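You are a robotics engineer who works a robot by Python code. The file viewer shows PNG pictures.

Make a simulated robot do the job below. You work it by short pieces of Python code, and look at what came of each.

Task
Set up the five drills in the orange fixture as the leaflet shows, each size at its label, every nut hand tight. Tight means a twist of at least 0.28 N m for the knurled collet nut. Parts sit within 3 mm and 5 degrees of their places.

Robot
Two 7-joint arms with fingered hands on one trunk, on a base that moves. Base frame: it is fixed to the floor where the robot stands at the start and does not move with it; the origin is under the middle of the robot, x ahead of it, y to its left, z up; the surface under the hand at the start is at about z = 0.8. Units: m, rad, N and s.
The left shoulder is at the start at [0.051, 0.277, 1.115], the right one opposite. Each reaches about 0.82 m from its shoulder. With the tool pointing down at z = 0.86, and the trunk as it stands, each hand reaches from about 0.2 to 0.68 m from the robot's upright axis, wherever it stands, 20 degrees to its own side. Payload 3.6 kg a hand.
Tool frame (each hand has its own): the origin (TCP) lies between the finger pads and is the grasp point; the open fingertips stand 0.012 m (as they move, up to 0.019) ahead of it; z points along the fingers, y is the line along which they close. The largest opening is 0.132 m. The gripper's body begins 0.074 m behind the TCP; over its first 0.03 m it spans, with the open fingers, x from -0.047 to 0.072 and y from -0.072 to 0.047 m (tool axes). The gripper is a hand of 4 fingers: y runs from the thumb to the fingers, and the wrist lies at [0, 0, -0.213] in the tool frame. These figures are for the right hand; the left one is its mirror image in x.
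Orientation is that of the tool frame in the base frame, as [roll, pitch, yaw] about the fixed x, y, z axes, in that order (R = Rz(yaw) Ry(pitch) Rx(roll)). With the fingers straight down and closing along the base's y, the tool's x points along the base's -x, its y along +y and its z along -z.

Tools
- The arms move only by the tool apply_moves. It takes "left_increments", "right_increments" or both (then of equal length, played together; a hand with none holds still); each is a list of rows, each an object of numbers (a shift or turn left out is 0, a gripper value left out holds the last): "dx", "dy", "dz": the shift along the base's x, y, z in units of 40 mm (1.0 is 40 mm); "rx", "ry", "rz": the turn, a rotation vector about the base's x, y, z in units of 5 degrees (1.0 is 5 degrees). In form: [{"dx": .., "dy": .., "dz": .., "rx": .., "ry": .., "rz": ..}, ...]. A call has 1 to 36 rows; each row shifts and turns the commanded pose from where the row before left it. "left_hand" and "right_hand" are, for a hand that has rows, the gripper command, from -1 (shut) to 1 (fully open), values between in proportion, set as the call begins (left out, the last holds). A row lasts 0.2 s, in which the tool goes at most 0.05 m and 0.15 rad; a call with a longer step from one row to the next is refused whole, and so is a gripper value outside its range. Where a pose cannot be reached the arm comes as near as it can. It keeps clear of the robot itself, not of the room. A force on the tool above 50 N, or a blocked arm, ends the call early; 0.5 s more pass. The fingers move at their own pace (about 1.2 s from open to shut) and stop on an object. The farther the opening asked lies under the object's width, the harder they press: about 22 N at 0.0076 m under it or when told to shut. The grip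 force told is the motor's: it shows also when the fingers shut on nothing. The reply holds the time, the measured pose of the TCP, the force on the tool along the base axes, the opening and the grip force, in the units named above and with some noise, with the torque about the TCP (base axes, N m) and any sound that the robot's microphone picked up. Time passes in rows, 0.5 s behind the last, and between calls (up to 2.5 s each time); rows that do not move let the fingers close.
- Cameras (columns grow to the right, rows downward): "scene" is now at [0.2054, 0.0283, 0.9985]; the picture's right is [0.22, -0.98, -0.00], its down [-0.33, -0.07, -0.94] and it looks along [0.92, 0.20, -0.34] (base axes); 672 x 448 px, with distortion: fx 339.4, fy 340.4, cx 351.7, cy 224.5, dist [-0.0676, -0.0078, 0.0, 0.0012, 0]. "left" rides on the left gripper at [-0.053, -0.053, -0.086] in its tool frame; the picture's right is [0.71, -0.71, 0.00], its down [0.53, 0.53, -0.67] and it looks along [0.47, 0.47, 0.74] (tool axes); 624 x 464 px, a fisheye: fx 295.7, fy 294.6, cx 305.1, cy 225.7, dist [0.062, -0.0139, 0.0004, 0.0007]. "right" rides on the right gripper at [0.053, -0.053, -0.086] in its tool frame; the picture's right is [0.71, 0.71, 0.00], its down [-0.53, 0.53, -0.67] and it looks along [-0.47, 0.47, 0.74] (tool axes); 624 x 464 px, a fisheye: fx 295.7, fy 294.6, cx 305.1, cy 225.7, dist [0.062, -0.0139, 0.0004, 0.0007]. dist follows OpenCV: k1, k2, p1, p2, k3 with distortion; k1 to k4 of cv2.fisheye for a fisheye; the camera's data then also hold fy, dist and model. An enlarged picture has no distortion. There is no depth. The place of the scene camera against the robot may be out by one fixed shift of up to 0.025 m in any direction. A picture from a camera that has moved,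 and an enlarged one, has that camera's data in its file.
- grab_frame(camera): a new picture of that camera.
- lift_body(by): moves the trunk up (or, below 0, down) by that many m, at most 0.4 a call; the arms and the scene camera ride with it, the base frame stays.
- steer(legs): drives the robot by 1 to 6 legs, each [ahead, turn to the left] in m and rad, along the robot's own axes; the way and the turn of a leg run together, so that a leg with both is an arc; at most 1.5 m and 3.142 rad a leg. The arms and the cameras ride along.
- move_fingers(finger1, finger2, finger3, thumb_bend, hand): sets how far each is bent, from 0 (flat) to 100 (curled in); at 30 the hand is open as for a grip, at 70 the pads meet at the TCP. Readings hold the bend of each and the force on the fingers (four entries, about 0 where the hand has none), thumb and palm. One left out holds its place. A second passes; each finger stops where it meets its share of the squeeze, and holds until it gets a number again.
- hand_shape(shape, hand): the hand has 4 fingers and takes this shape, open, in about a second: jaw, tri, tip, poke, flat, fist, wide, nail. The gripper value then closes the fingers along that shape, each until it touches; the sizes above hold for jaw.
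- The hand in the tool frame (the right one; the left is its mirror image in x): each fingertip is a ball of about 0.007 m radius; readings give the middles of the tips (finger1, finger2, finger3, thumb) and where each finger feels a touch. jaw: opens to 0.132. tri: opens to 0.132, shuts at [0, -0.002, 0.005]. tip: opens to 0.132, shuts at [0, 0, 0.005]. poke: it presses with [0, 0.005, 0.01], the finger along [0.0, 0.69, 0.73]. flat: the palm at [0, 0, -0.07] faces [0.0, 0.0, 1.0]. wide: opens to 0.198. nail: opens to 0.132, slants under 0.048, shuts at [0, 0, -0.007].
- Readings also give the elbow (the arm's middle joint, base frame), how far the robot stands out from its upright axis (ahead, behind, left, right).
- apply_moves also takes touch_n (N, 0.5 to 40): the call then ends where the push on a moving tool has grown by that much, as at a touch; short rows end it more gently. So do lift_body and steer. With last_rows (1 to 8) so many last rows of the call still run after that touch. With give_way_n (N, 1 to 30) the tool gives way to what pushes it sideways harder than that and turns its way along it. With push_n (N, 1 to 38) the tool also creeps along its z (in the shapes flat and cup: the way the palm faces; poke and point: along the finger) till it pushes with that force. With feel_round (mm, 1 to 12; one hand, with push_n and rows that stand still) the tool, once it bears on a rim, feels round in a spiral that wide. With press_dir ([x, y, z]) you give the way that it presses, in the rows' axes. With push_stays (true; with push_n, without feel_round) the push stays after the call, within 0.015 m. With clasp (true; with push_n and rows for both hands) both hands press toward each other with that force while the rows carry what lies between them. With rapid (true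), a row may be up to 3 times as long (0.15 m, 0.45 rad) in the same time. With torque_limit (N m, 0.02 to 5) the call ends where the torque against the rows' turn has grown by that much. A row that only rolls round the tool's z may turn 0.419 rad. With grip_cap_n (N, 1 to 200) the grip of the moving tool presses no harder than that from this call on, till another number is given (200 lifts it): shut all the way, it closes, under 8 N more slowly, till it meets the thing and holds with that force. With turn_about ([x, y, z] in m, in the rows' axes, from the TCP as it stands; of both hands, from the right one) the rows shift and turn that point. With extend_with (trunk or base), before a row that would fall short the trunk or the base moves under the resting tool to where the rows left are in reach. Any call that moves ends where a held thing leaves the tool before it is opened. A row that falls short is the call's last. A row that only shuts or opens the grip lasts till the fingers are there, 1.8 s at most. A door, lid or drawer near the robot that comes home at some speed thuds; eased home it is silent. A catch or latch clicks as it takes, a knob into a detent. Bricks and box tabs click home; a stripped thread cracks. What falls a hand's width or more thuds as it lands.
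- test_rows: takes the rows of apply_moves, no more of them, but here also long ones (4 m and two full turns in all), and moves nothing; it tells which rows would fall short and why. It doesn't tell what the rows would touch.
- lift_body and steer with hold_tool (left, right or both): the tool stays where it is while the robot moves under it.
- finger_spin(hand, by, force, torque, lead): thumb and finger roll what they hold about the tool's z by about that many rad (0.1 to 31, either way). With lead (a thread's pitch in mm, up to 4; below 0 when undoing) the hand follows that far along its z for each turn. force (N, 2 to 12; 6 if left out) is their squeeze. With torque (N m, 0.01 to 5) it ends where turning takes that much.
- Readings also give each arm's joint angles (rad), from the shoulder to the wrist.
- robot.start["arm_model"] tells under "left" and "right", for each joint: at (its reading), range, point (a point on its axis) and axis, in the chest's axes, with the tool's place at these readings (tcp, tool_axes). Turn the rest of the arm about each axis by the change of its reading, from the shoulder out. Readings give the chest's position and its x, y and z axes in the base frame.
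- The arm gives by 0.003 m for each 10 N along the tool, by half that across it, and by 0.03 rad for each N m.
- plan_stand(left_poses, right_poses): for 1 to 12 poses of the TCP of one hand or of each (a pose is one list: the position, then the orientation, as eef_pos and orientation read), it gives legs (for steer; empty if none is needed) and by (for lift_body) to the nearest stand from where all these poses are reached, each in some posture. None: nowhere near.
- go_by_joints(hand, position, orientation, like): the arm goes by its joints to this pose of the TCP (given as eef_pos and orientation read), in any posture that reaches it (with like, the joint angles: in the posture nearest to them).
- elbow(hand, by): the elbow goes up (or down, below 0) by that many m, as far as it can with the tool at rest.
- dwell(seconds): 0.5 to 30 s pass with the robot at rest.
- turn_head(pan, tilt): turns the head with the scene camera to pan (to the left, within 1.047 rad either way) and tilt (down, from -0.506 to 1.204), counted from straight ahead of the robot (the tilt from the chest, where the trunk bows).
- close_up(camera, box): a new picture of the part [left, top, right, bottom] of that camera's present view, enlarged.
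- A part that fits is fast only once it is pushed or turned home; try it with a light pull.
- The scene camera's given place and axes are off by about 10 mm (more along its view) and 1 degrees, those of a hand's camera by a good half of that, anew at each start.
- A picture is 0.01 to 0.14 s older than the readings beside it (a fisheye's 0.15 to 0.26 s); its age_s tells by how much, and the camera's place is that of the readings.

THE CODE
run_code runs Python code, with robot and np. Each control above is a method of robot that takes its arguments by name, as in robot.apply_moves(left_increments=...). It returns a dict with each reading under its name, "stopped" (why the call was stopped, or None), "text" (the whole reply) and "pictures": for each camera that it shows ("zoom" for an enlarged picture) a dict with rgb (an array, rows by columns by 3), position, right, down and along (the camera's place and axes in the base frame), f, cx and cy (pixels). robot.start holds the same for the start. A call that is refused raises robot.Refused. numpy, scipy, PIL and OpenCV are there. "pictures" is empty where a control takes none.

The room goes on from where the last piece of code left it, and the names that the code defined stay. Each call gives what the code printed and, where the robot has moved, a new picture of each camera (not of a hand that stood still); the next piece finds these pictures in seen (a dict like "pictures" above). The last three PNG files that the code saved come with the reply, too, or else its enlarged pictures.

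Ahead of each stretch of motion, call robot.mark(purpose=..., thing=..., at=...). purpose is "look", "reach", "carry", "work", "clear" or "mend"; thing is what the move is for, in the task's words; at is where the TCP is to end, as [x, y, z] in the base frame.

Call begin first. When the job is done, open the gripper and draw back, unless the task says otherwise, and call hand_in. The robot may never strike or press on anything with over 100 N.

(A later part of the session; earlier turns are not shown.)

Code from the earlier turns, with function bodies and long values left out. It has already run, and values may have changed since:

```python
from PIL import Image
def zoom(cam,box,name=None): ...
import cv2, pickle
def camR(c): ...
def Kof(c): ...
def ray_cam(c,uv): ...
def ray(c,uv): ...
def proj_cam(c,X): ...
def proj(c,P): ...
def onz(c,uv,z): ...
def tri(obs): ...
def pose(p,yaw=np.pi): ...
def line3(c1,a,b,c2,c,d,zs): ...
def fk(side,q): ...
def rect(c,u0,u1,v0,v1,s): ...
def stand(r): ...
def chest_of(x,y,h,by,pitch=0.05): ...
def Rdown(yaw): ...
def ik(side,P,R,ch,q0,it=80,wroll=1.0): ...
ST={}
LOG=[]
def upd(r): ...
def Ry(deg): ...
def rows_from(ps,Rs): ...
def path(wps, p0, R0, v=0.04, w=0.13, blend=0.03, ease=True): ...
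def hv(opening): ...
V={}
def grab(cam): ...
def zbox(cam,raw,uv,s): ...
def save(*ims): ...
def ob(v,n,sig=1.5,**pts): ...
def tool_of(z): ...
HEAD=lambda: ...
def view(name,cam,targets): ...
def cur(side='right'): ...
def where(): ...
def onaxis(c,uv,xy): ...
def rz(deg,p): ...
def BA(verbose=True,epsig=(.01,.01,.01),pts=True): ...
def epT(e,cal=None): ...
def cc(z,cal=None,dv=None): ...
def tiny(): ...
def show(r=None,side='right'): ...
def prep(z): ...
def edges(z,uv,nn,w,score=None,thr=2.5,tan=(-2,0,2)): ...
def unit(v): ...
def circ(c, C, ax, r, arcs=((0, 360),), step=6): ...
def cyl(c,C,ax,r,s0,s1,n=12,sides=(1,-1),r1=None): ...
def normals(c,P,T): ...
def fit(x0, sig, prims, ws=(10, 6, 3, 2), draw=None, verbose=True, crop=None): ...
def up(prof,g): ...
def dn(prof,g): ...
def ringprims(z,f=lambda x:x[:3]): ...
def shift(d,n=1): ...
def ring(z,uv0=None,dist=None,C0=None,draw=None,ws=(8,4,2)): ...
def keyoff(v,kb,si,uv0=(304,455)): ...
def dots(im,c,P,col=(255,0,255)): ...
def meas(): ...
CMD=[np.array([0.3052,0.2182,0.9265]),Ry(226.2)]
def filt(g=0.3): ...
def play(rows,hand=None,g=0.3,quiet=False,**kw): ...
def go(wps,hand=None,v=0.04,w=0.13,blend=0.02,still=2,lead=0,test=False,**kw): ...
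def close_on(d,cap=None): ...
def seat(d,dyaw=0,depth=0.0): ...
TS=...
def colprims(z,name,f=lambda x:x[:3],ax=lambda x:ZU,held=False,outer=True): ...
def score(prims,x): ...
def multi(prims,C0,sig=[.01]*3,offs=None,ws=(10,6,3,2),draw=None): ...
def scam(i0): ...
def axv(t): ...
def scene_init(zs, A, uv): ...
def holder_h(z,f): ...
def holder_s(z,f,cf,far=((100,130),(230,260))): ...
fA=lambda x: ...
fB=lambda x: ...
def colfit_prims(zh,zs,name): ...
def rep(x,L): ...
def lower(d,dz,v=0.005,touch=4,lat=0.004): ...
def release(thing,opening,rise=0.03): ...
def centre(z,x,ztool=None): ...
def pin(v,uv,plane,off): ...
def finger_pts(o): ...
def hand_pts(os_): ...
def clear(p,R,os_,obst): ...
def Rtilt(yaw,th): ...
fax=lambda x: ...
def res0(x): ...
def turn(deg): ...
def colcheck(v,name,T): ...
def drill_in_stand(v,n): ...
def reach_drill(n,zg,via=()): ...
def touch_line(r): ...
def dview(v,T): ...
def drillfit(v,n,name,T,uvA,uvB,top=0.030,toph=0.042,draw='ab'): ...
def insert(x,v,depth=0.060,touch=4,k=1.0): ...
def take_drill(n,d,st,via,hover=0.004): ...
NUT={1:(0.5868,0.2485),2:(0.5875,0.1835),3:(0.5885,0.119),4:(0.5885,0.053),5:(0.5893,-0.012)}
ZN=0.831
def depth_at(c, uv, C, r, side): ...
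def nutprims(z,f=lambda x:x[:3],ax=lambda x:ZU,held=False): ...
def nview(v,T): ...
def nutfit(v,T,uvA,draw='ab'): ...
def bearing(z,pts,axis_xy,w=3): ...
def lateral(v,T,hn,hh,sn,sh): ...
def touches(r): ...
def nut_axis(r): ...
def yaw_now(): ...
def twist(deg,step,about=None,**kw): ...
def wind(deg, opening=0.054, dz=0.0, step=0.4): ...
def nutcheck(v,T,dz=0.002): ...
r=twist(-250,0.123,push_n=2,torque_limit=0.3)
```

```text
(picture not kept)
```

```python
r=wind(250)
d,t=nutcheck('t1g',TS[1])
```

```text
t 342.8 | pos [0.299, 0.4892, 0.9598] F [0.3, 0.4, 0.6] T [0.0, 0.01, 0.01] open 0.0541 grip 0.0 ff [0.1, 0.1, 0.1, 0.0, 0.0, 0.0]
   q [1.552, 0.307, -1.401, 1.112, 1.609, -1.442, -2.147] elb [0.3824, 0.2155, 1.2096] base [-0.0377, 0.1066, 0.865] chest z 1.2052
   cmd [299.27 490.28 961.39] yaw 325.2 lean [-0.55 -0.05] | meas [299.1 489.9 960.2] [-0.28 -0.29]
   fit: n 52 of 98 med 0.18 inl 0.98
[297.4297 490.4602 962.5874] tool [-1.3499  1.0506 -2.9737]
corr [ 0.0478  0.512  -0.0025]
at 343 s; pictures: scene, right, a.png, b.png
```

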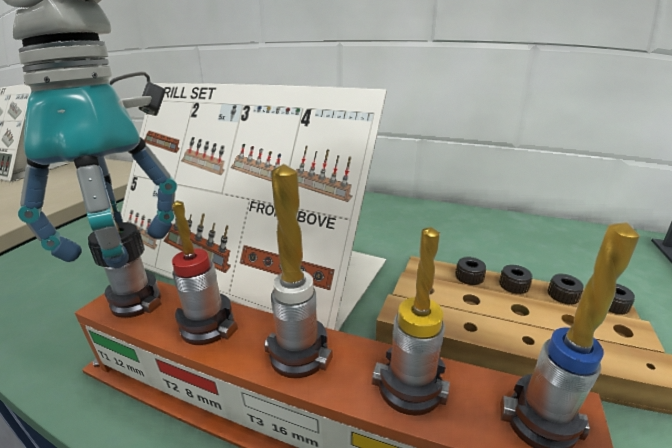

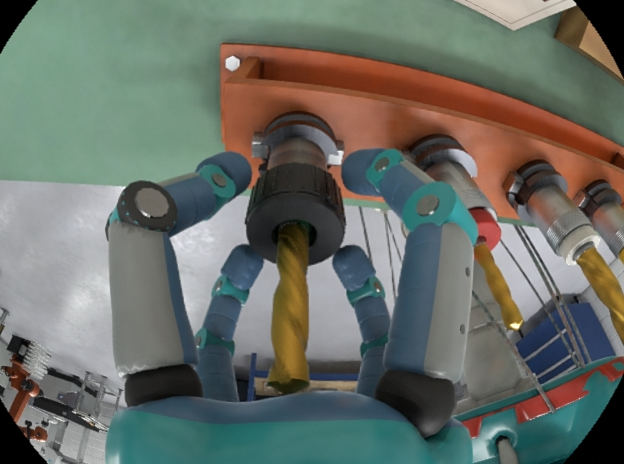

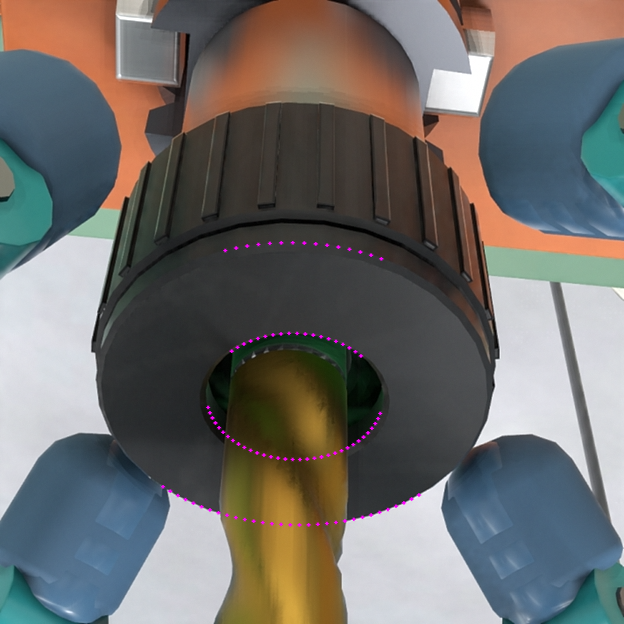

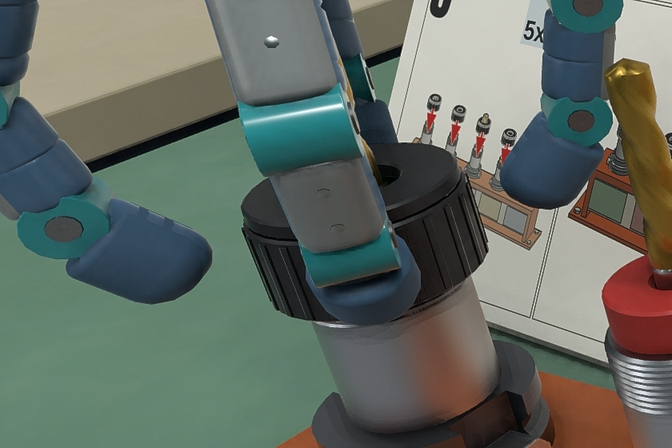

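```python
r=close_on(np.array([0.0,0.0004,0.0020]),cap=14); touch_line(r); print(nut_axis(r)*1000)
if ST['right_grip_force']>10:
    r=twist(-250,0.123,push_n=2,torque_limit=0.3); touch_line(r)
tiny()
```

```text
t 344.3 | pos [0.2998, 0.4911, 0.9606] F [-1.3, 0.5, -0.4] T [0.01, 0.02, -0.03] open 0.0372 grip 14.2 ff [11.5, 10.9, 12.3, 0.0, 11.5, 0.0]
   q [1.553, 0.307, -1.4, 1.112, 1.611, -1.443, -2.142] elb [0.3824, 0.2155, 1.2096] base [-0.0377, 0.1066, 0.865] chest z 1.2052
   cmd [299.43 490.43 962.66] yaw 325.19 lean [-0.5 -0.1] | meas [299.8 489.9 961. ] [-0.36 -0.21]
   tips [[0.0239, -0.0003, 0.0052], [-0.0002, 0.0242, 0.0047], [-0.0236, -0.0002, 0.0047], [0.0003, -0.0241, 0.0047]]
   ['right_touch: [[0.0205, -0.0018, 0.0049], [0.0009, 0.0201, 0.0051], [-0.0213, 0.0005, 0.0056], [-0.0015, -0.0204, 0.0056]]']
[-0.3728 -0.1629]
t 352.0 | pos [0.2994, 0.4895, 0.9605] F [0.8, 2.1, 2.8] T [0.02, 0.0, 0.04] open 0.0376 grip 14.3 ff [13.6, 11.9, 12.6, 0.1, 13.2, 0.0]
   q [1.452, 0.269, -1.215, 1.1, 1.424, -1.571, 2.211] elb [0.3808, 0.2137, 1.1811] base [-0.0377, 0.1066, 0.865] chest z 1.2052
   turned -250 yaw 75.5 dz 0.09 meas [299.6 490.  961.1] cmd [299.5 490.3 961.1]
   ['right_touch: [[0.0199, -0.0011, 0.0048], [0.0009, 0.02, 0.0038], [-0.0197, 0.0016, 0.005], [-0.0008, -0.0205, 0.0053]]']
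at 352 s; pictures: scene, right, t.png
```

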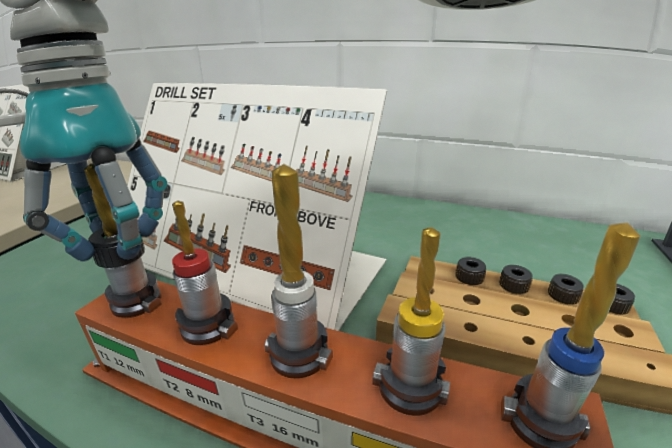

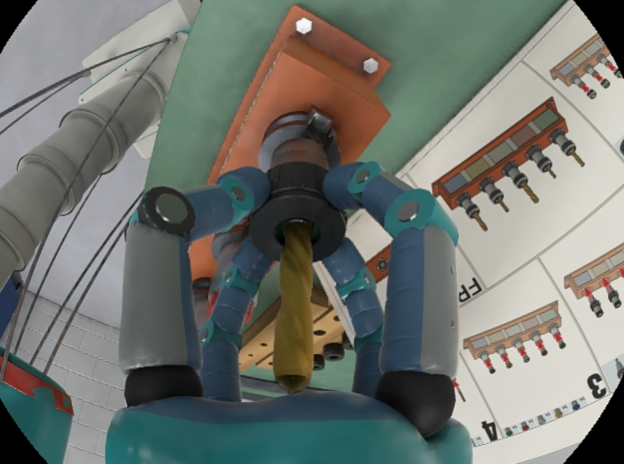

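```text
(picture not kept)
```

```python
view('Rt1h','right',{'c':((297,225),100)}); view('St1h','scene',{'c':((*TS[1],0.958),100)})
save(V['Rt1h']['c'],V['St1h']['c'],V['St1d']['c'])
```

```text
at 352 s; pictures: a.png, b.png, c.png
```

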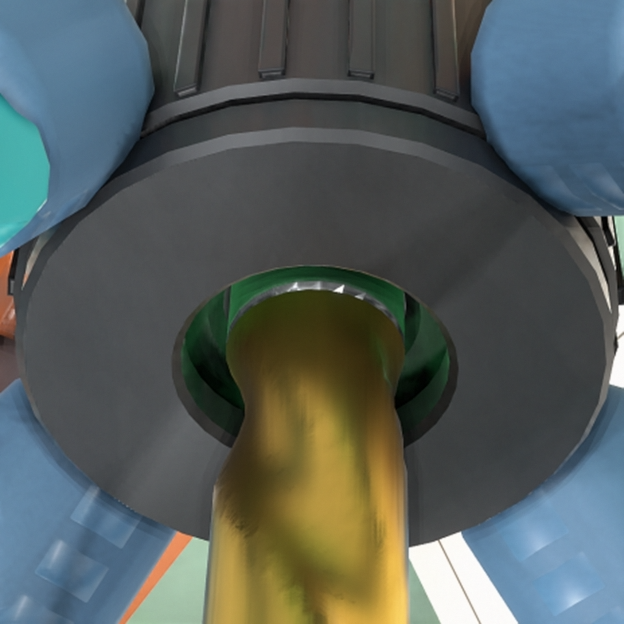

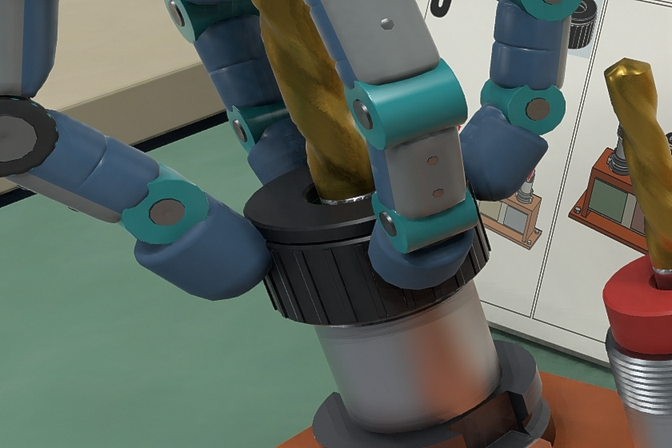

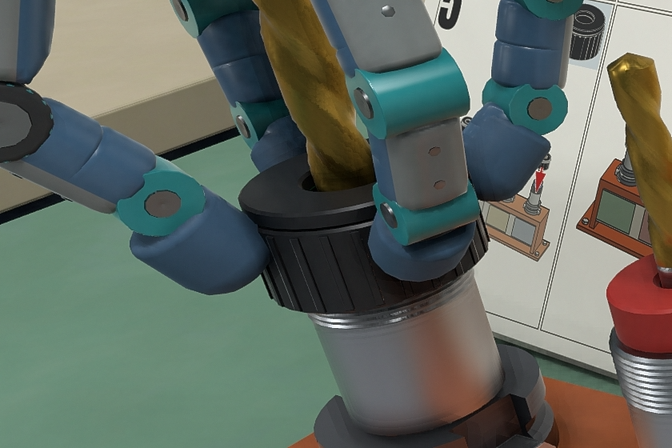

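```python
r=wind(250)
d,t=nutcheck('t1i',TS[1])
```

```text
t 355.9 | pos [0.2987, 0.4895, 0.9587] F [0.3, -0.2, -0.1] T [-0.02, 0.0, 0.02] open 0.0546 grip 0.0 ff [0.1, 0.0, 0.0, 0.1, 0.1, 0.0]
   q [1.501, 0.284, -1.312, 1.101, 1.513, -1.508, -2.15] elb [0.3823, 0.2166, 1.1963] base [-0.0377, 0.1066, 0.865] chest z 1.2055
   cmd [299.49 490.31 961.08] yaw 325.3 lean [ 0.23 -0.48] | meas [298.5 488.9 959.3] [ 0.29 -0.66]
   fit: n 52 of 98 med 0.22 inl 1.0
[296.7201 488.1336 961.8324] tool [-1.1881  0.9735 -2.9689]
corr [ 0.2217  0.4856 -0.0039]
at 356 s; pictures: scene, right, a.png, b.png
```

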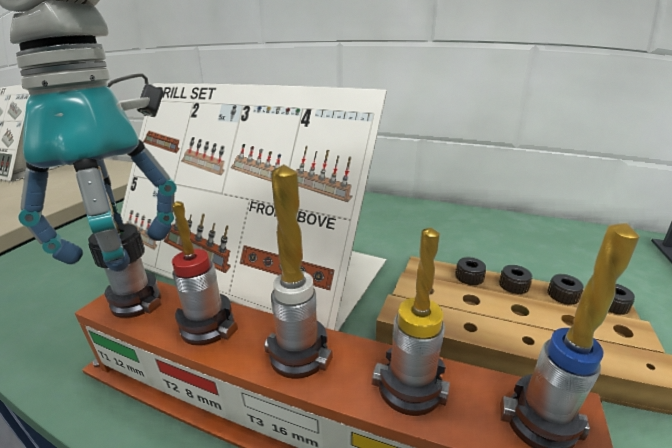

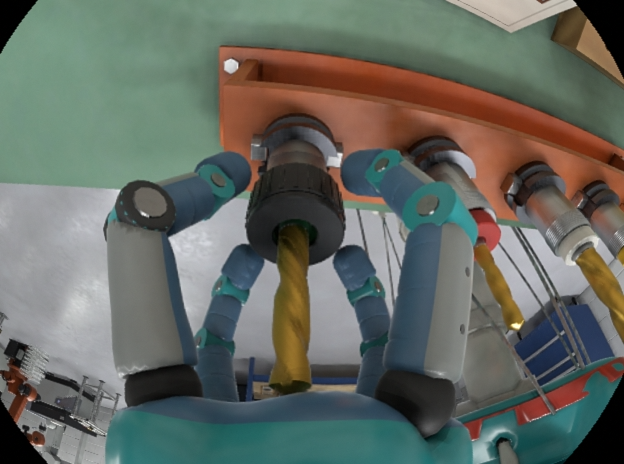

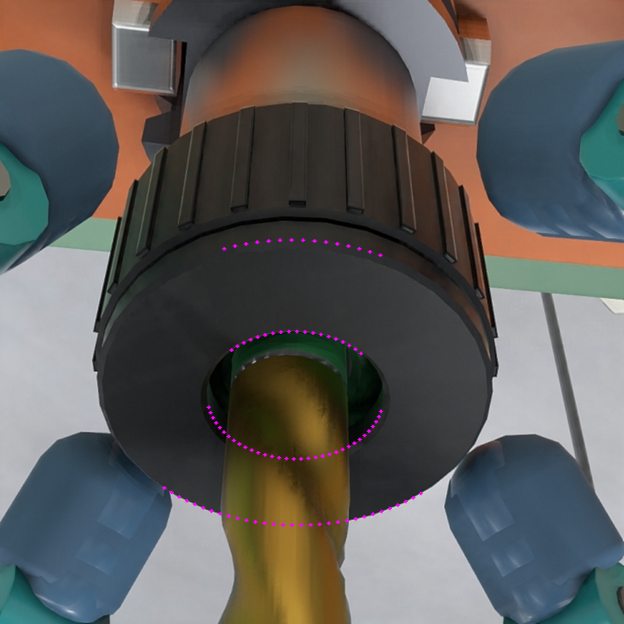

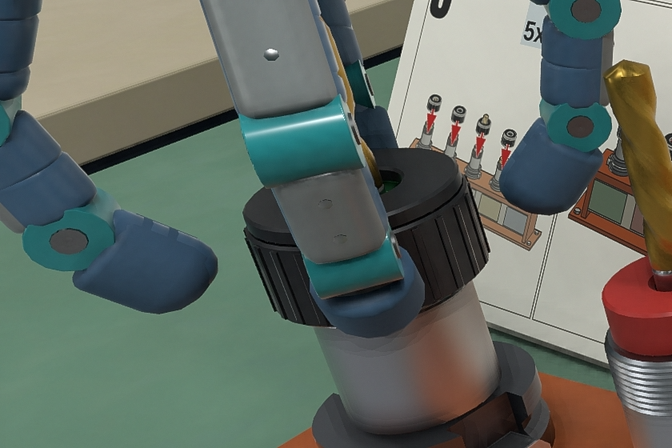

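```python
r=close_on(np.array([0.0002,0.0005,0.0020]),cap=14); touch_line(r); print(nut_axis(r)*1000)
if ST['right_grip_force']>10:
    r=twist(-250,0.123,push_n=2,torque_limit=0.3); touch_line(r)
tiny()
```

```text
t 357.7 | pos [0.298, 0.4901, 0.9595] F [-0.2, -0.1, 0.3] T [0.03, 0.04, 0.03] open 0.0375 grip 13.7 ff [11.6, 12.0, 11.9, 0.0, 11.7, 0.0]
   q [1.503, 0.286, -1.311, 1.103, 1.513, -1.51, -2.149] elb [0.3814, 0.2144, 1.1986] base [-0.0377, 0.1066, 0.865] chest z 1.2055
   cmd [299.3  490.54 962.34] yaw 325.46 lean [ 0.24 -0.52] | meas [298.4 489.9 960.6] [ 0.25 -0.62]
   tips [[0.0238, 0.0, 0.0044], [0.0002, 0.0238, 0.0045], [-0.0243, -0.0001, 0.0043], [0.0005, -0.0245, 0.0045]]
   ['right_touch: [[0.0201, 0.0011, 0.0053], [-0.0005, 0.02, 0.005], [-0.0213, -0.0009, 0.0047], [0.0007, -0.0212, 0.0053]]']
[-0.5532 -0.6011]
t 365.7 | pos [0.2998, 0.4904, 0.9591] F [0.7, 2.1, -0.5] T [-0.04, 0.0, 0.19] open 0.0372 grip 13.9 ff [13.7, 13.3, 12.3, 0.0, 12.7, 0.0]
   q [1.335, 0.223, -1.007, 1.121, 1.21, -1.691, 2.15] elb [0.3734, 0.2098, 1.1506] base [-0.0377, 0.1066, 0.865] chest z 1.2055
   >> ['stopped in row 36 (right hand): the torque grew by the amount asked; the commanded pose is now the measured one']
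   turned -247.8 yaw 77.7 dz -1.02 meas [299.7 490.  959.6] cmd [299.4 490.4 959.6]
   ['right_touch: [[0.0215, 0.0005, 0.0042], [-0.0005, 0.02, 0.0047], [-0.0202, -0.0005, 0.005], [0.0012, -0.0205, 0.0047]]']
at 366 s; pictures: scene, right, t.png
```

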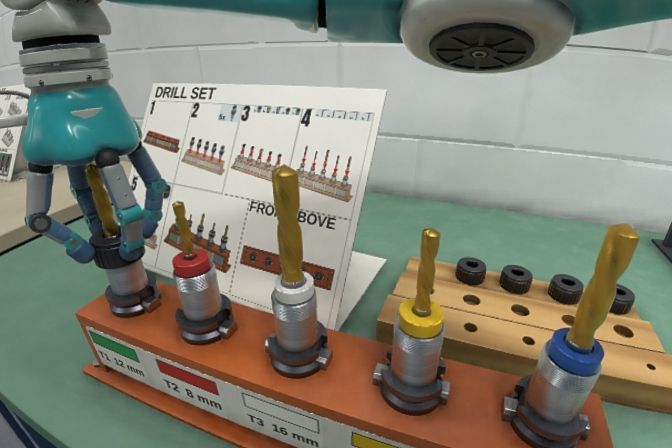

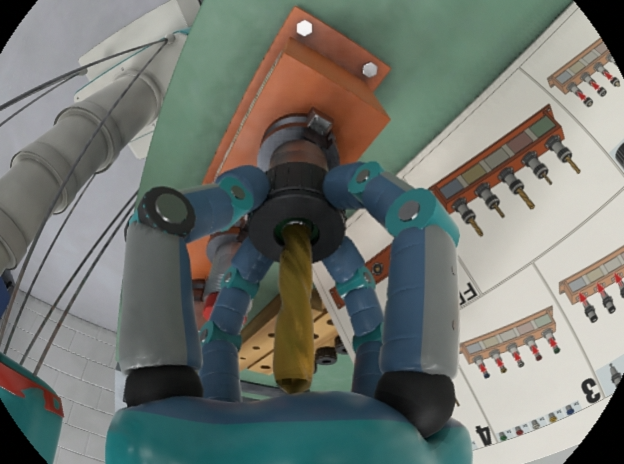

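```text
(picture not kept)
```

```python
r=twist(-24,0.025,torque_limit=0.26); touch_line(r); print(r['text'][-900:]); tiny()
```

```text
t 367.9 | pos [0.2999, 0.4903, 0.9591] F [0.2, 3.0, -0.4] T [0.0, 0.0, 0.43] open 0.0374 grip 13.8 ff [14.2, 14.1, 12.7, 0.0, 13.3, 0.0]
   q [1.333, 0.218, -0.998, 1.117, 1.199, -1.7, 2.227] elb [0.373, 0.2111, 1.1498] base [-0.0377, 0.1066, 0.865] chest z 1.2055
   >> ['stopped in row 5 (right hand): the torque grew by the amount asked; the commanded pose is now the measured one']
   turned -4.6 yaw 73.1 dz 0.49 meas [299.2 490.5 960.1] cmd [299.4 490.4 960.1]
   ['right_touch: [[0.0212, 0.001, 0.0041], [-0.0003, 0.0202, 0.0044], [-0.0212, -0.0017, 0.0051], [0.001, -0.0203, 0.0046]]']
0.0, 60.0, 58.0]
right_finger forces: [14.2, 14.1, 12.7, 0.0, 13.3, 0.0]
right_fingertips: [[0.024, 0.0003, 0.0042], [0.0002, 0.0238, 0.0045], [-0.0243, -0.0001, 0.0043], [0.0005, -0.0245, 0.0045]]
right_touch: [[0.0212, 0.001, 0.0041], [-0.0003, 0.0202, 0.0044], [-0.0212, -0.0017, 0.0051], [0.001, -0.0203, 0.0046]]
right_joint angles: [1.333, 0.218, -0.998, 1.117, 1.199, -1.7, 2.227]
right_elbow: [0.373, 0.2111, 1.1498]
right joints allow a turn about the tool's z of: [1.047, -5.236]
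trunk travel left (down, up): [-0.483, 0.193]
robot x, y, heading: [-0.0377, 0.1066, 0.865]
stands out: [0.568, 0.26, 0.566, 0.345]
chest position: [-0.0367, 0.1101, 1.2055]
chest axes: [[0.6465, 0.7628, -0.0146], [-0.7628, 0.6466, -0.0002], [0.0093, 0.0113, 0.9999]]
head pan, tilt: [-0.497, 0.452]
stopped in row 5 (right hand): the torque grew by the amount asked; the commanded pose is now the measured one
at 368 s; pictures: scene, right, t.png
```

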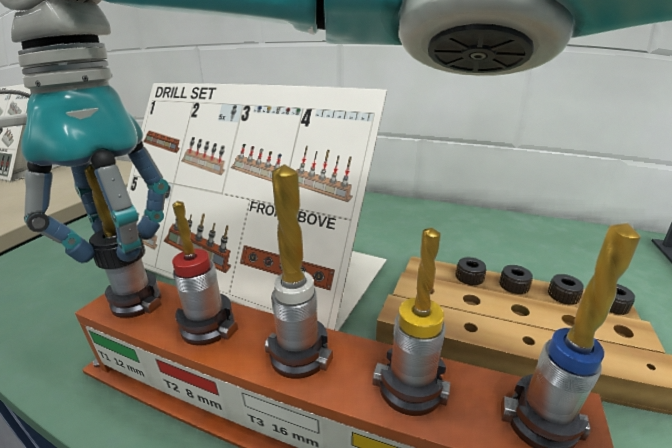

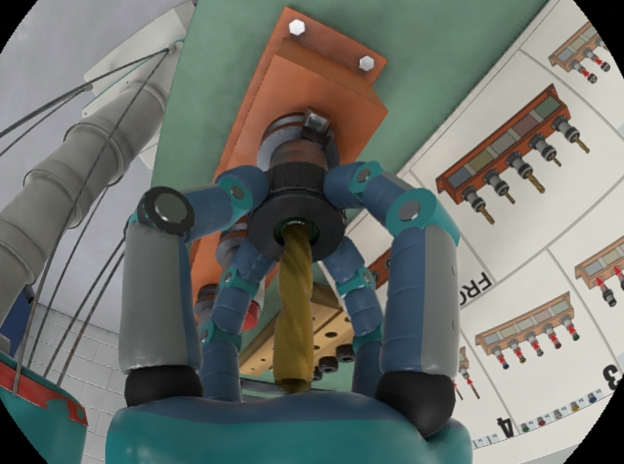

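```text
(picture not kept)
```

```python
print(len(LOG))
for l in LOG[-32:]:
    if 'right_eef_pos' in l: print(l['time_s'],l['right_eef_pos'],round(np.degrees(l['right_orientation'][2])%360),l['right_joint angles'],l['right_elbow'],l['right_opening'])
print()
seenb=set()
for l in LOG:
    if 'right_bend' in l:
        t=np.array(l['right_fingertips']); key=(l['right_shape'],tuple(l['right_bend']))
        if key not in seenb and (t[:,2].max()>0.0068 or t[:,2].min()<0.002):
            seenb.add(key); print(l['time_s'],key,np.round(np.hypot(t[:,0],t[:,1])*1000,1),np.round(t[:,2]*1000,1),l['right_finger forces'],l['right_opening'])
```

```text
142
265.9 [0.2979, 0.488, 1.0496] 226 [1.627, 0.344, -1.187, 1.14, 1.583, -1.667, -0.387] [0.3878, 0.2122, 1.2341] 0.0057
269.8 [0.2985, 0.4904, 0.9897] 226 [1.527, 0.333, -1.23, 1.194, 1.485, -1.566, -0.356] [0.3912, 0.21, 1.2016] 0.0056
272.8 [0.2977, 0.4889, 1.0442] 226 [1.604, 0.351, -1.171, 1.182, 1.534, -1.653, -0.363] [0.3908, 0.2136, 1.229] 0.044
276.6 [0.587, 0.2494, 0.8497] 226 [1.014, 1.037, -1.185, 1.356, 1.433, -1.307, -0.99] [0.5071, -0.0156, 1.145] 0.0619
278.0 [0.5883, 0.2487, 0.8298] 226 [0.986, 1.011, -1.19, 1.318, 1.414, -1.274, -1.004] [0.5069, -0.0154, 1.1311] 0.0619
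280.2 [0.5877, 0.2479, 0.8285] 226 [0.986, 1.011, -1.19, 1.321, 1.414, -1.274, -1.002] [0.5069, -0.0154, 1.1311] 0.0356
284.4 [0.2999, 0.491, 1.0582] 315 [1.625, 0.335, -1.159, 1.117, 1.566, -1.686, -1.958] [0.3839, 0.2123, 1.24] 0.036
288.3 [0.2992, 0.4889, 0.9857] 315 [1.504, 0.312, -1.21, 1.148, 1.48, -1.588, -1.948] [0.3878, 0.2108, 1.1962] 0.036
290.9 [0.2994, 0.4902, 0.966] 315 [1.475, 0.293, -1.225, 1.124, 1.456, -1.559, -1.962] [0.3829, 0.2137, 1.1854] 0.0362
298.3 [0.2994, 0.4914, 0.9636] 45 [1.272, 0.147, -0.803, 1.094, 1.026, -1.824, 2.651] [0.3579, 0.2168, 1.1213] 0.0361
302.6 [0.2999, 0.4928, 0.9627] 326 [1.445, 0.269, -1.166, 1.103, 1.401, -1.599, -2.155] [0.3796, 0.213, 1.1734] 0.0541
303.3 [0.2994, 0.49, 0.9634] 325 [1.442, 0.274, -1.166, 1.114, 1.4, -1.6, -2.147] [0.3803, 0.2133, 1.1724] 0.0395
304.0 [0.2992, 0.4899, 0.963] 325 [1.442, 0.274, -1.166, 1.114, 1.401, -1.6, -2.145] [0.3803, 0.2133, 1.1724] 0.0376
310.9 [0.2995, 0.4894, 0.9603] 75 [1.237, 0.11, -0.73, 1.093, 0.932, -1.869, 2.094] [0.349, 0.2142, 1.1092] 0.0378
314.8 [0.2975, 0.4916, 0.9604] 315 [1.407, 0.246, -1.105, 1.105, 1.325, -1.642, -1.981] [0.3782, 0.212, 1.1664] 0.0554
315.5 [0.298, 0.4897, 0.9622] 315 [1.405, 0.255, -1.101, 1.115, 1.326, -1.648, -1.977] [0.3794, 0.2145, 1.1626] 0.0418
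316.2 [0.298, 0.4899, 0.962] 315 [1.405, 0.253, -1.103, 1.114, 1.326, -1.648, -1.977] [0.3794, 0.2145, 1.1626] 0.0377
323.3 [0.3004, 0.4909, 0.9606] 90 [1.192, 0.08, -0.656, 1.126, 0.834, -1.902, 1.817] [0.3453, 0.2137, 1.0965] 0.0379
328.1 [0.2982, 0.49, 0.9594] 325 [1.391, 0.257, -1.096, 1.133, 1.307, -1.635, -2.145] [0.3828, 0.2135, 1.161] 0.0556
329.4 [0.2983, 0.4899, 0.9589] 325 [1.655, 0.332, -1.555, 1.143, 1.752, -1.337, -2.129] [0.3827, 0.2176, 1.2374] 0.0556
330.8 [0.2992, 0.49, 0.9628] 325 [1.655, 0.333, -1.55, 1.141, 1.752, -1.342, -2.133] [0.3821, 0.2152, 1.2354] 0.0362
331.2 [0.2991, 0.49, 0.9627] 325 [1.655, 0.333, -1.552, 1.141, 1.752, -1.342, -2.131] [0.3821, 0.2152, 1.2354] 0.0356
338.9 [0.2984, 0.4904, 0.9601] 75 [1.658, 0.328, -1.562, 1.124, 1.778, -1.34, 2.211] [0.3812, 0.2157, 1.2359] 0.0375
342.8 [0.299, 0.4892, 0.9598] 326 [1.552, 0.307, -1.401, 1.112, 1.609, -1.442, -2.147] [0.3824, 0.2155, 1.2096] 0.0541
343.5 [0.3, 0.4911, 0.9609] 325 [1.553, 0.309, -1.4, 1.112, 1.611, -1.443, -2.143] [0.3824, 0.2155, 1.2096] 0.0424
344.3 [0.2998, 0.4911, 0.9606] 325 [1.553, 0.307, -1.4, 1.112, 1.611, -1.443, -2.142] [0.3824, 0.2155, 1.2096] 0.0372
352.0 [0.2994, 0.4895, 0.9605] 76 [1.452, 0.269, -1.215, 1.1, 1.424, -1.571, 2.211] [0.3808, 0.2137, 1.1811] 0.0376
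355.9 [0.2987, 0.4895, 0.9587] 326 [1.501, 0.284, -1.312, 1.101, 1.513, -1.508, -2.15] [0.3823, 0.2166, 1.1963] 0.0546
356.6 [0.299, 0.4894, 0.9605] 326 [1.503, 0.288, -1.309, 1.105, 1.515, -1.511, -2.149] [0.3795, 0.2157, 1.1992] 0.0391
357.7 [0.298, 0.4901, 0.9595] 326 [1.503, 0.286, -1.311, 1.103, 1.513, -1.51, -2.149] [0.3814, 0.2144, 1.1986] 0.0375
365.7 [0.2998, 0.4904, 0.9591] 78 [1.335, 0.223, -1.007, 1.121, 1.21, -1.691, 2.15] [0.3734, 0.2098, 1.1506] 0.0372
367.9 [0.2999, 0.4903, 0.9591] 73 [1.333, 0.218, -0.998, 1.117, 1.199, -1.7, 2.227] [0.373, 0.2111, 1.1498] 0.0374

163.9 ('fingers', (55.0, 58.0, 55.0, 69.0)) [31.2 23.9 30.6 12.8] [5.5 8.3 4.9 8.3] [0.0, 3.2, 0.0, 0.0, 4.0, 0.0] 0.0185
168.8 ('fingers', (55.0, 52.0, 55.0, 77.0)) [31.2 33.  30.6  0.4] [ 5.5 11.8  4.9  0.5] [0.0, 5.2, 0.0, 0.0, 5.3, 0.0] 0.0161
173.4 ('fingers', (55.0, 46.0, 55.0, 75.0)) [31.2 46.2 30.6  1.1] [5.5 8.  4.9 2.3] [0.1, 0.1, 0.0, 0.1, 4.6, 0.1] 0.0161
at 368 s; pictures: none, as the robot has not moved
```

```python
p=CMD[0].copy()
robot.mark(purpose='clear',thing='collet nut on T1',at=[p[0],p[1],1.052])
r=go([((p[0],p[1],1.050),Ry(100))],hand=hv(0.062),lead=2,v=0.03,blend=0.006,still=0,quiet=True); show(r)
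N=NUT[2]; robot.mark(purpose='reach',thing='collet nut for T2',at=[N[0],N[1],0.831])
r=go([((0.32,0.455,1.062),Ry(115)),((0.41,0.28,1.055),Ry(170)),((0.57,0.19,0.91),Ry(220)),((N[0],N[1],0.85),Ry(226))],v=0.04,blend=0.02,still=2)
view('Rn2','right',{'c':((*N[:2],ZN),130)}); z=V['Rn2']['c']
x=multi(nutprims(z),[N[0],N[1],ZN-0.0005],sig=[.005]*3,draw='a.png'); print(x*1000); d=centre(z,x,ztool=0.0010)
```

```text
t 371.1 | pos [0.2996, 0.4883, 1.0472] F [0.7, 0.2, 0.8] T [0.02, -0.02, -0.01] open 0.0614 grip 0.1 ff [0.0, 0.0, 0.0, 0.0, 0.0, 0.0]
   q [1.475, 0.258, -0.93, 1.129, 1.314, -1.824, 1.792] elb [0.3785, 0.2161, 1.1991] base [-0.0377, 0.1066, 0.865] chest z 1.2055
t 375.5 | pos [0.5862, 0.1841, 0.8476] F [-0.8, 0.3, 0.3] T [0.05, -0.02, 0.01] open 0.0614 grip 0.1 ff [0.0, 0.1, 0.1, 0.1, 0.0, 0.0]
   q [0.819, 1.187, -1.037, 1.534, 1.388, -1.302, -1.002] elb [0.502, -0.0811, 1.1412] base [-0.0377, 0.1066, 0.865] chest z 1.2013
   cmd [587.1  183.35 849.43] yaw 225.91 lean [-0.08  0.08] | meas [586.2 183.  848.1] [-0.27  0.28]
   fit: n 98 of 98 med 0.16 inl 0.97
[587.2497 184.03   829.5132]
corr [  1.4288   0.3046 -17.0873]
at 376 s; pictures: scene, right, a.png
```

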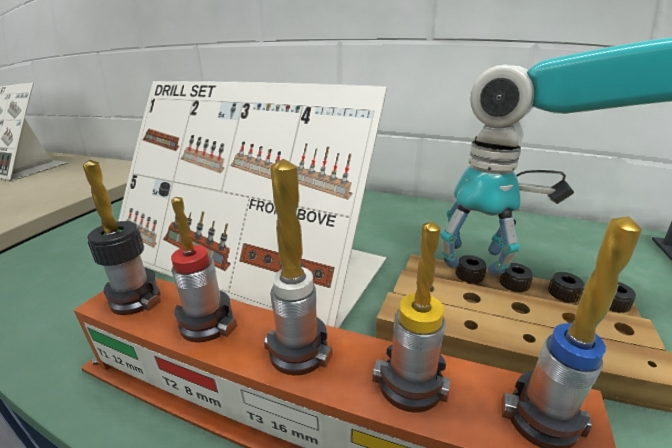

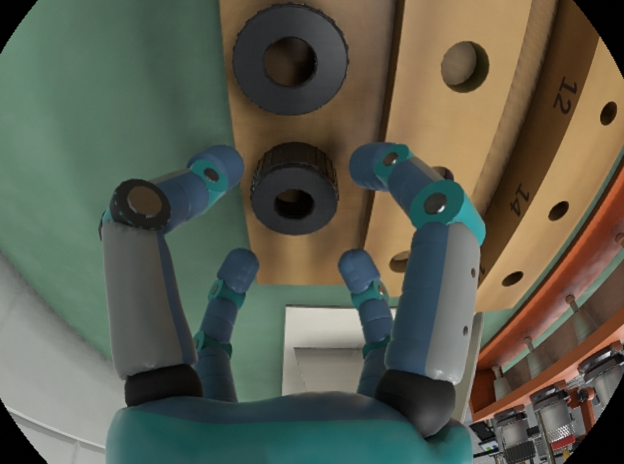

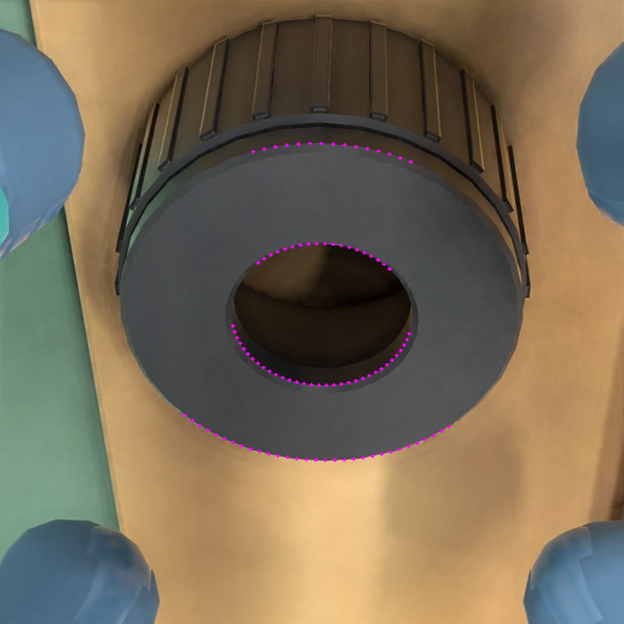

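```python
p=CMD[0]+d
r=go([((p[0],p[1],CMD[0][2]-0.006),None),(p,None)],v=0.012,blend=0.003,still=1,quiet=True)
r=close_on(np.zeros(3),cap=16); touch_line(r); print(nut_axis(r)*1000)
view('Rn2b','right',{'c':((300,205),150)}); z=V['Rn2b']['c']; p,R=tool_of(z)
x=multi(nutprims(z,held=True),p,sig=[.005]*3,draw='a.png'); print('tool',R.T@(x[:3]-p)*1000)
```

```text
t 377.9 | pos [0.5894, 0.1838, 0.831] F [0.6, 0.5, -0.1] T [0.0, 0.01, 0.0] open 0.0351 grip 16.5 ff [9.7, 10.5, 10.0, 0.1, 10.4, 0.0]
   q [0.801, 1.157, -1.045, 1.496, 1.368, -1.276, -1.016] elb [0.5039, -0.0816, 1.1348] base [-0.0377, 0.1066, 0.865] chest z 1.2013
   cmd [588.54 183.34 831.81] yaw 225.77 lean [-0.17  0.19] | meas [588.6 183.  831.2] [-0.24  0.28]
   tips [[0.0235, 0.0006, 0.005], [-0.0002, 0.0241, 0.0056], [-0.0243, -0.0004, 0.0055], [0.0002, -0.0237, 0.0055]]
   ['right_touch: [[0.0203, 0.0005, 0.0055], [0.0006, 0.02, 0.0051], [-0.0206, -0.0007, 0.0053], [-0.0003, -0.0204, 0.0046]]']
[-0.1472 -0.1922]
   fit: n 82 of 82 med 0.26 inl 1.0
tool [-1.2413  1.6734  1.021 ]
at 378 s; pictures: scene, right, a.png
```

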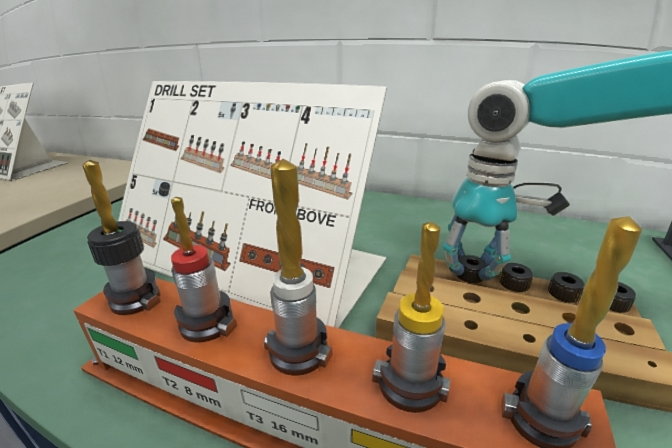

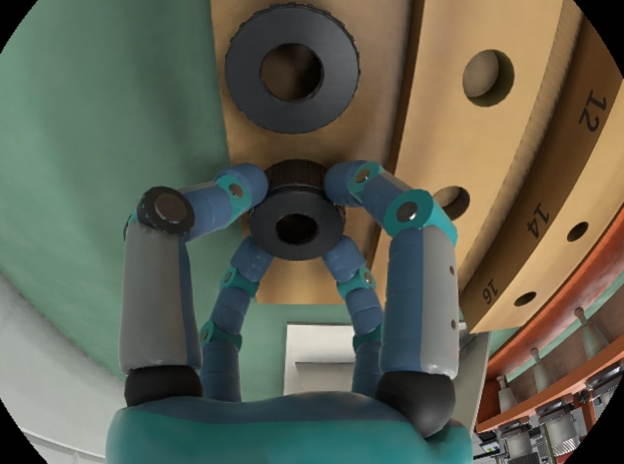

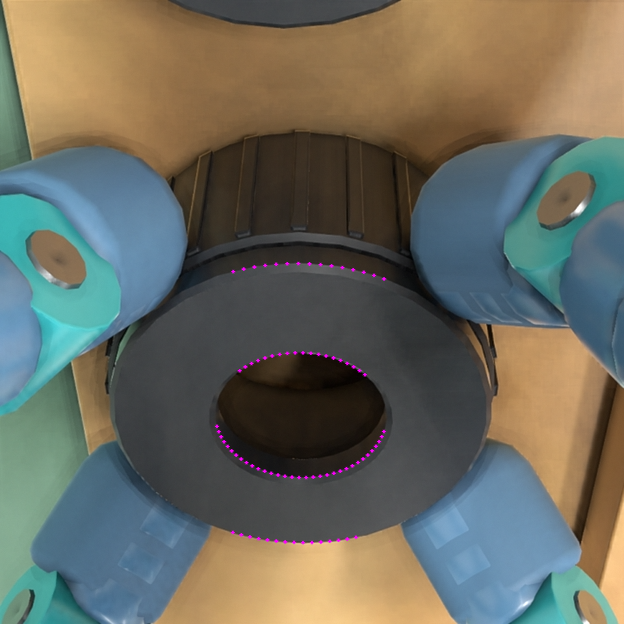

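```python
view('Scam','scene',{'c':((525,215),150)}); z=V['Scam']['c']; c=cc(z)
p,R=meas()
im=z['rgb'].copy()
for t in [(0.053,-0.053,-0.086),(0,0,-0.074),(0,0,0.0005),(0.075,-0.075,-0.086),(0.075,-0.075,-0.1)]:
    uv=proj(c,p+R@np.array(t))[0]; print(t,uv); cv2.circle(im,(int(uv[0]),int(uv[1])),2,(255,0,255),-1)
Image.fromarray(im).resize((1344,896),Image.LANCZOS).save('a.png'); print(c['position'],z['f'])
```

```text
(0.053, -0.053, -0.086) [396.9868 234.0824]
(0, 0, -0.074) [215.4595 232.1569]
(0, 0, 0.0005) [187.4897 362.9468]
(0.075, -0.075, -0.086) [476.0016 245.1745]
(0.075, -0.075, -0.1) [486.1942 216.1813]
[0.1413 0.2117 1.0949] 936.2
at 378 s; pictures: a.png
```

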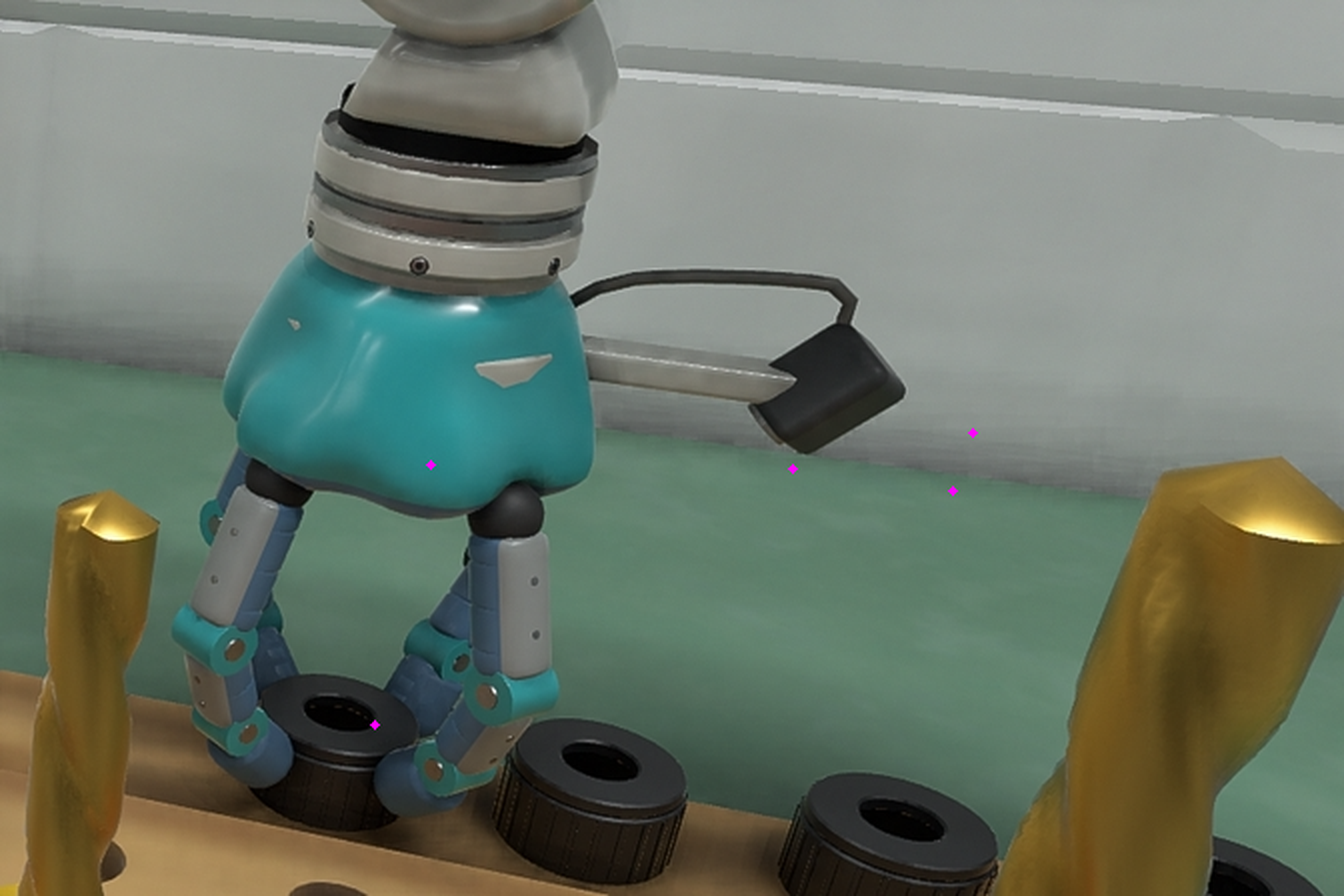

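```python
p=CMD[0].copy(); T=TS[2]+[0.0006,0.0004]
robot.mark(purpose='carry',thing='collet nut for T2',at=[T[0],T[1],0.968])
W=[((p[0],p[1],0.865),None),((0.565,0.195,0.92),Ry(240)),((0.42,0.28,1.045),Ry(295)),((0.36,0.385,1.052),Ry(325)),((T[0],T[1],1.050),Ry(342)),((T[0],T[1],1.040),Ry(344))]
go(W,v=0.04,blend=0.015,test=True)
r=go(W,v=0.04,blend=0.015,still=2); touch_line(r); print(ST["right joints allow a turn about the tool's z of"])
view('Rt2a','right',{'c':((300,190),170)}); view('St2a','scene',{'c':((*T,1.01),110)}); save(V['Rt2a']['c'],V['St2a']['c'])
```

```text
20 rows: every row is in reach
t 382.1 | pos [0.3016, 0.4012, 1.0376] F [0.4, 0.6, 0.3] T [-0.01, 0.01, -0.01] open 0.0355 grip 15.7 ff [13.3, 14.4, 14.0, 0.1, 14.5, 0.0]
   q [1.428, 0.56, -1.068, 1.637, 1.517, -1.742, -2.225] elb [0.4461, 0.1529, 1.2057] base [-0.0377, 0.1066, 0.865] chest z 1.2032
   cmd [ 301.75  400.44 1039.67] yaw 343.9 lean [-0.1  -0.01] | meas [ 302.1  401.  1038.9] [-0.33 -0.02]
   ['right_touch: [[0.0201, 0.0001, 0.0049], [0.0008, 0.0203, 0.005], [-0.0205, -0.0002, 0.0049], [0.0004, -0.0199, 0.0048]]']
[5.236, -0.698]
at 382 s; pictures: scene, right, a.png, b.png
```

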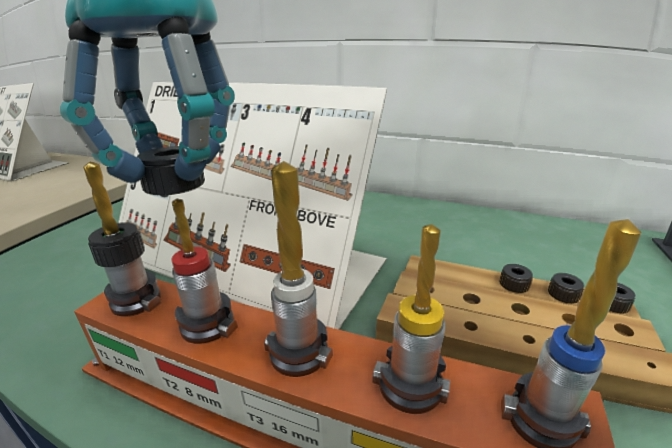

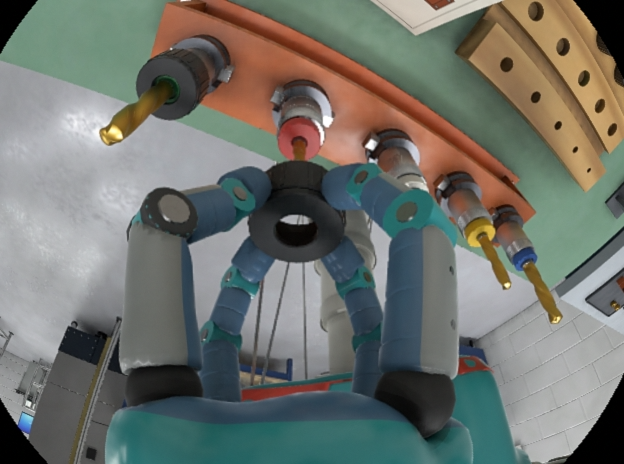

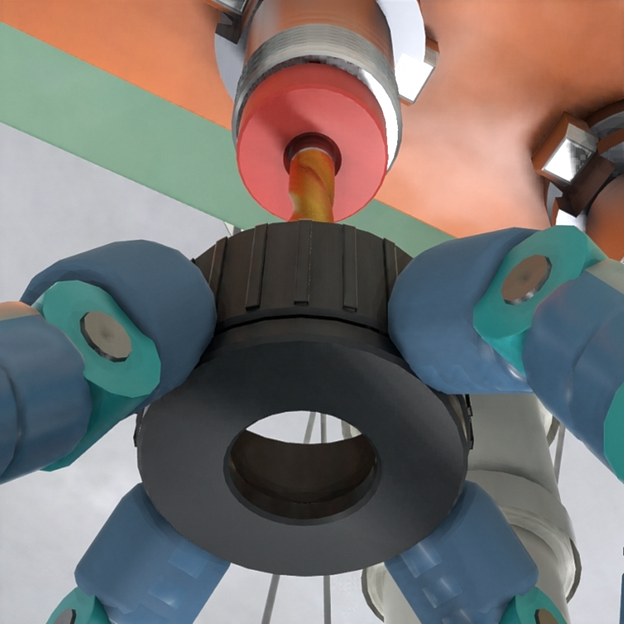

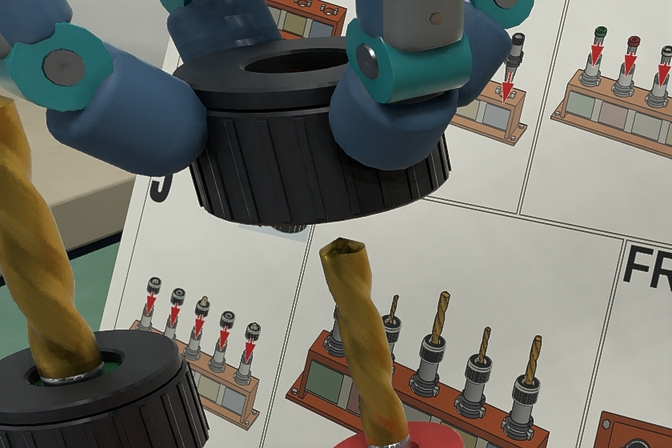

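```python
p=CMD[0].copy()
r=go([((p[0]-0.0003,p[1]-0.0003,0.9865),Ry(7))],v=0.008,still=2,touch_n=3)
nview('t2b',TS[2])
```

```text
t 385.4 | pos [0.3021, 0.4015, 0.9861] F [-0.3, 0.4, -0.6] T [-0.03, -0.02, -0.02] open 0.0355 grip 16.5 ff [13.3, 14.2, 14.0, 0.0, 14.3, 0.1]
   q [1.358, 0.543, -1.138, 1.637, 1.436, -1.662, -2.634] elb [0.4419, 0.151, 1.1785] base [-0.0377, 0.1066, 0.865] chest z 1.2032
   cmd [301.73 400.52 986.72] yaw 6.9 lean [0.01 0.01] | meas [302.4 401.4 987.2] [0.02 0.03]
at 385 s; pictures: scene, right, a.png, b.png
```

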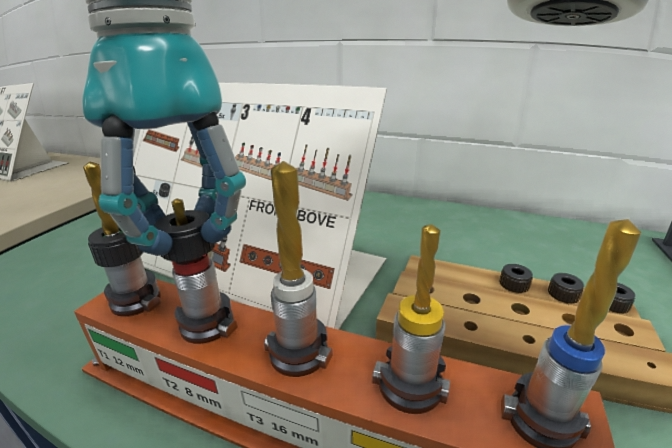

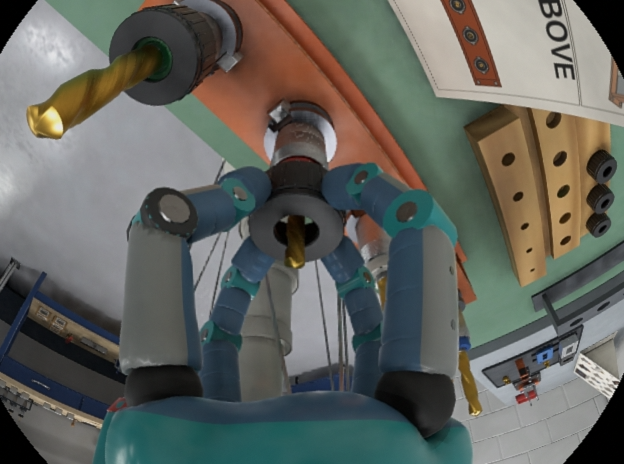

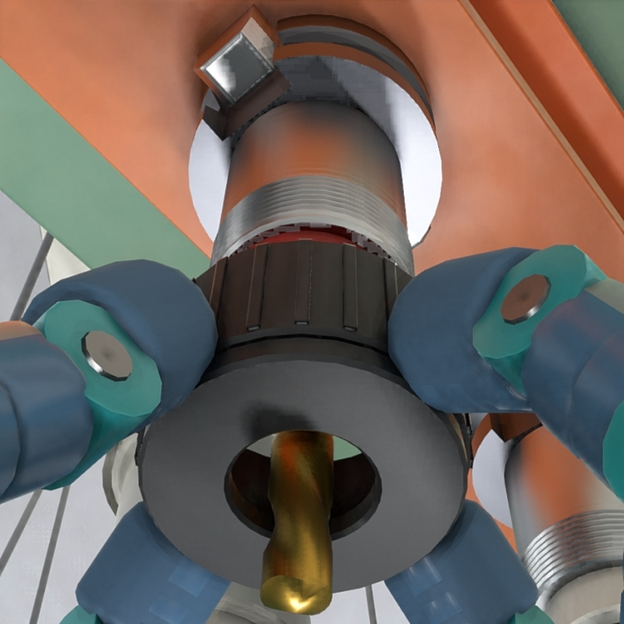

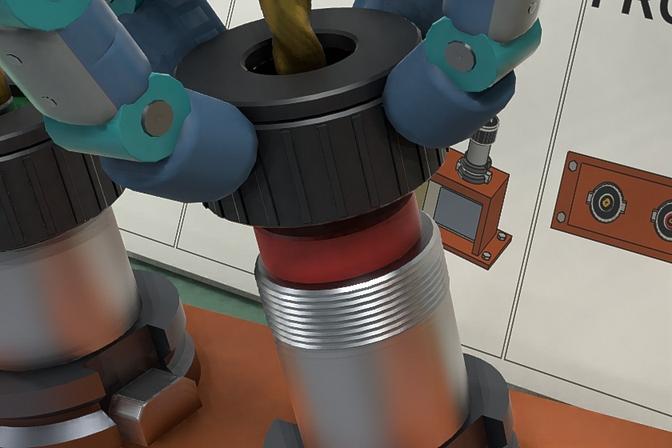

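```python
d=lateral('t2b',TS[2],[(139,470),(467,480)],[(213,254),(412,256)],[(204,203),(447,162)],[(255,268),(441,232)])
```

```text
lateral 0.11 widths 40.1 32.5 dir [-0.66 -0.75]
  lateral -0.79 widths 38.5 30.5 dir [0.65 0.76]
  need [24.1772 27.2567]
at 385 s; pictures: none, as the robot has not moved
```

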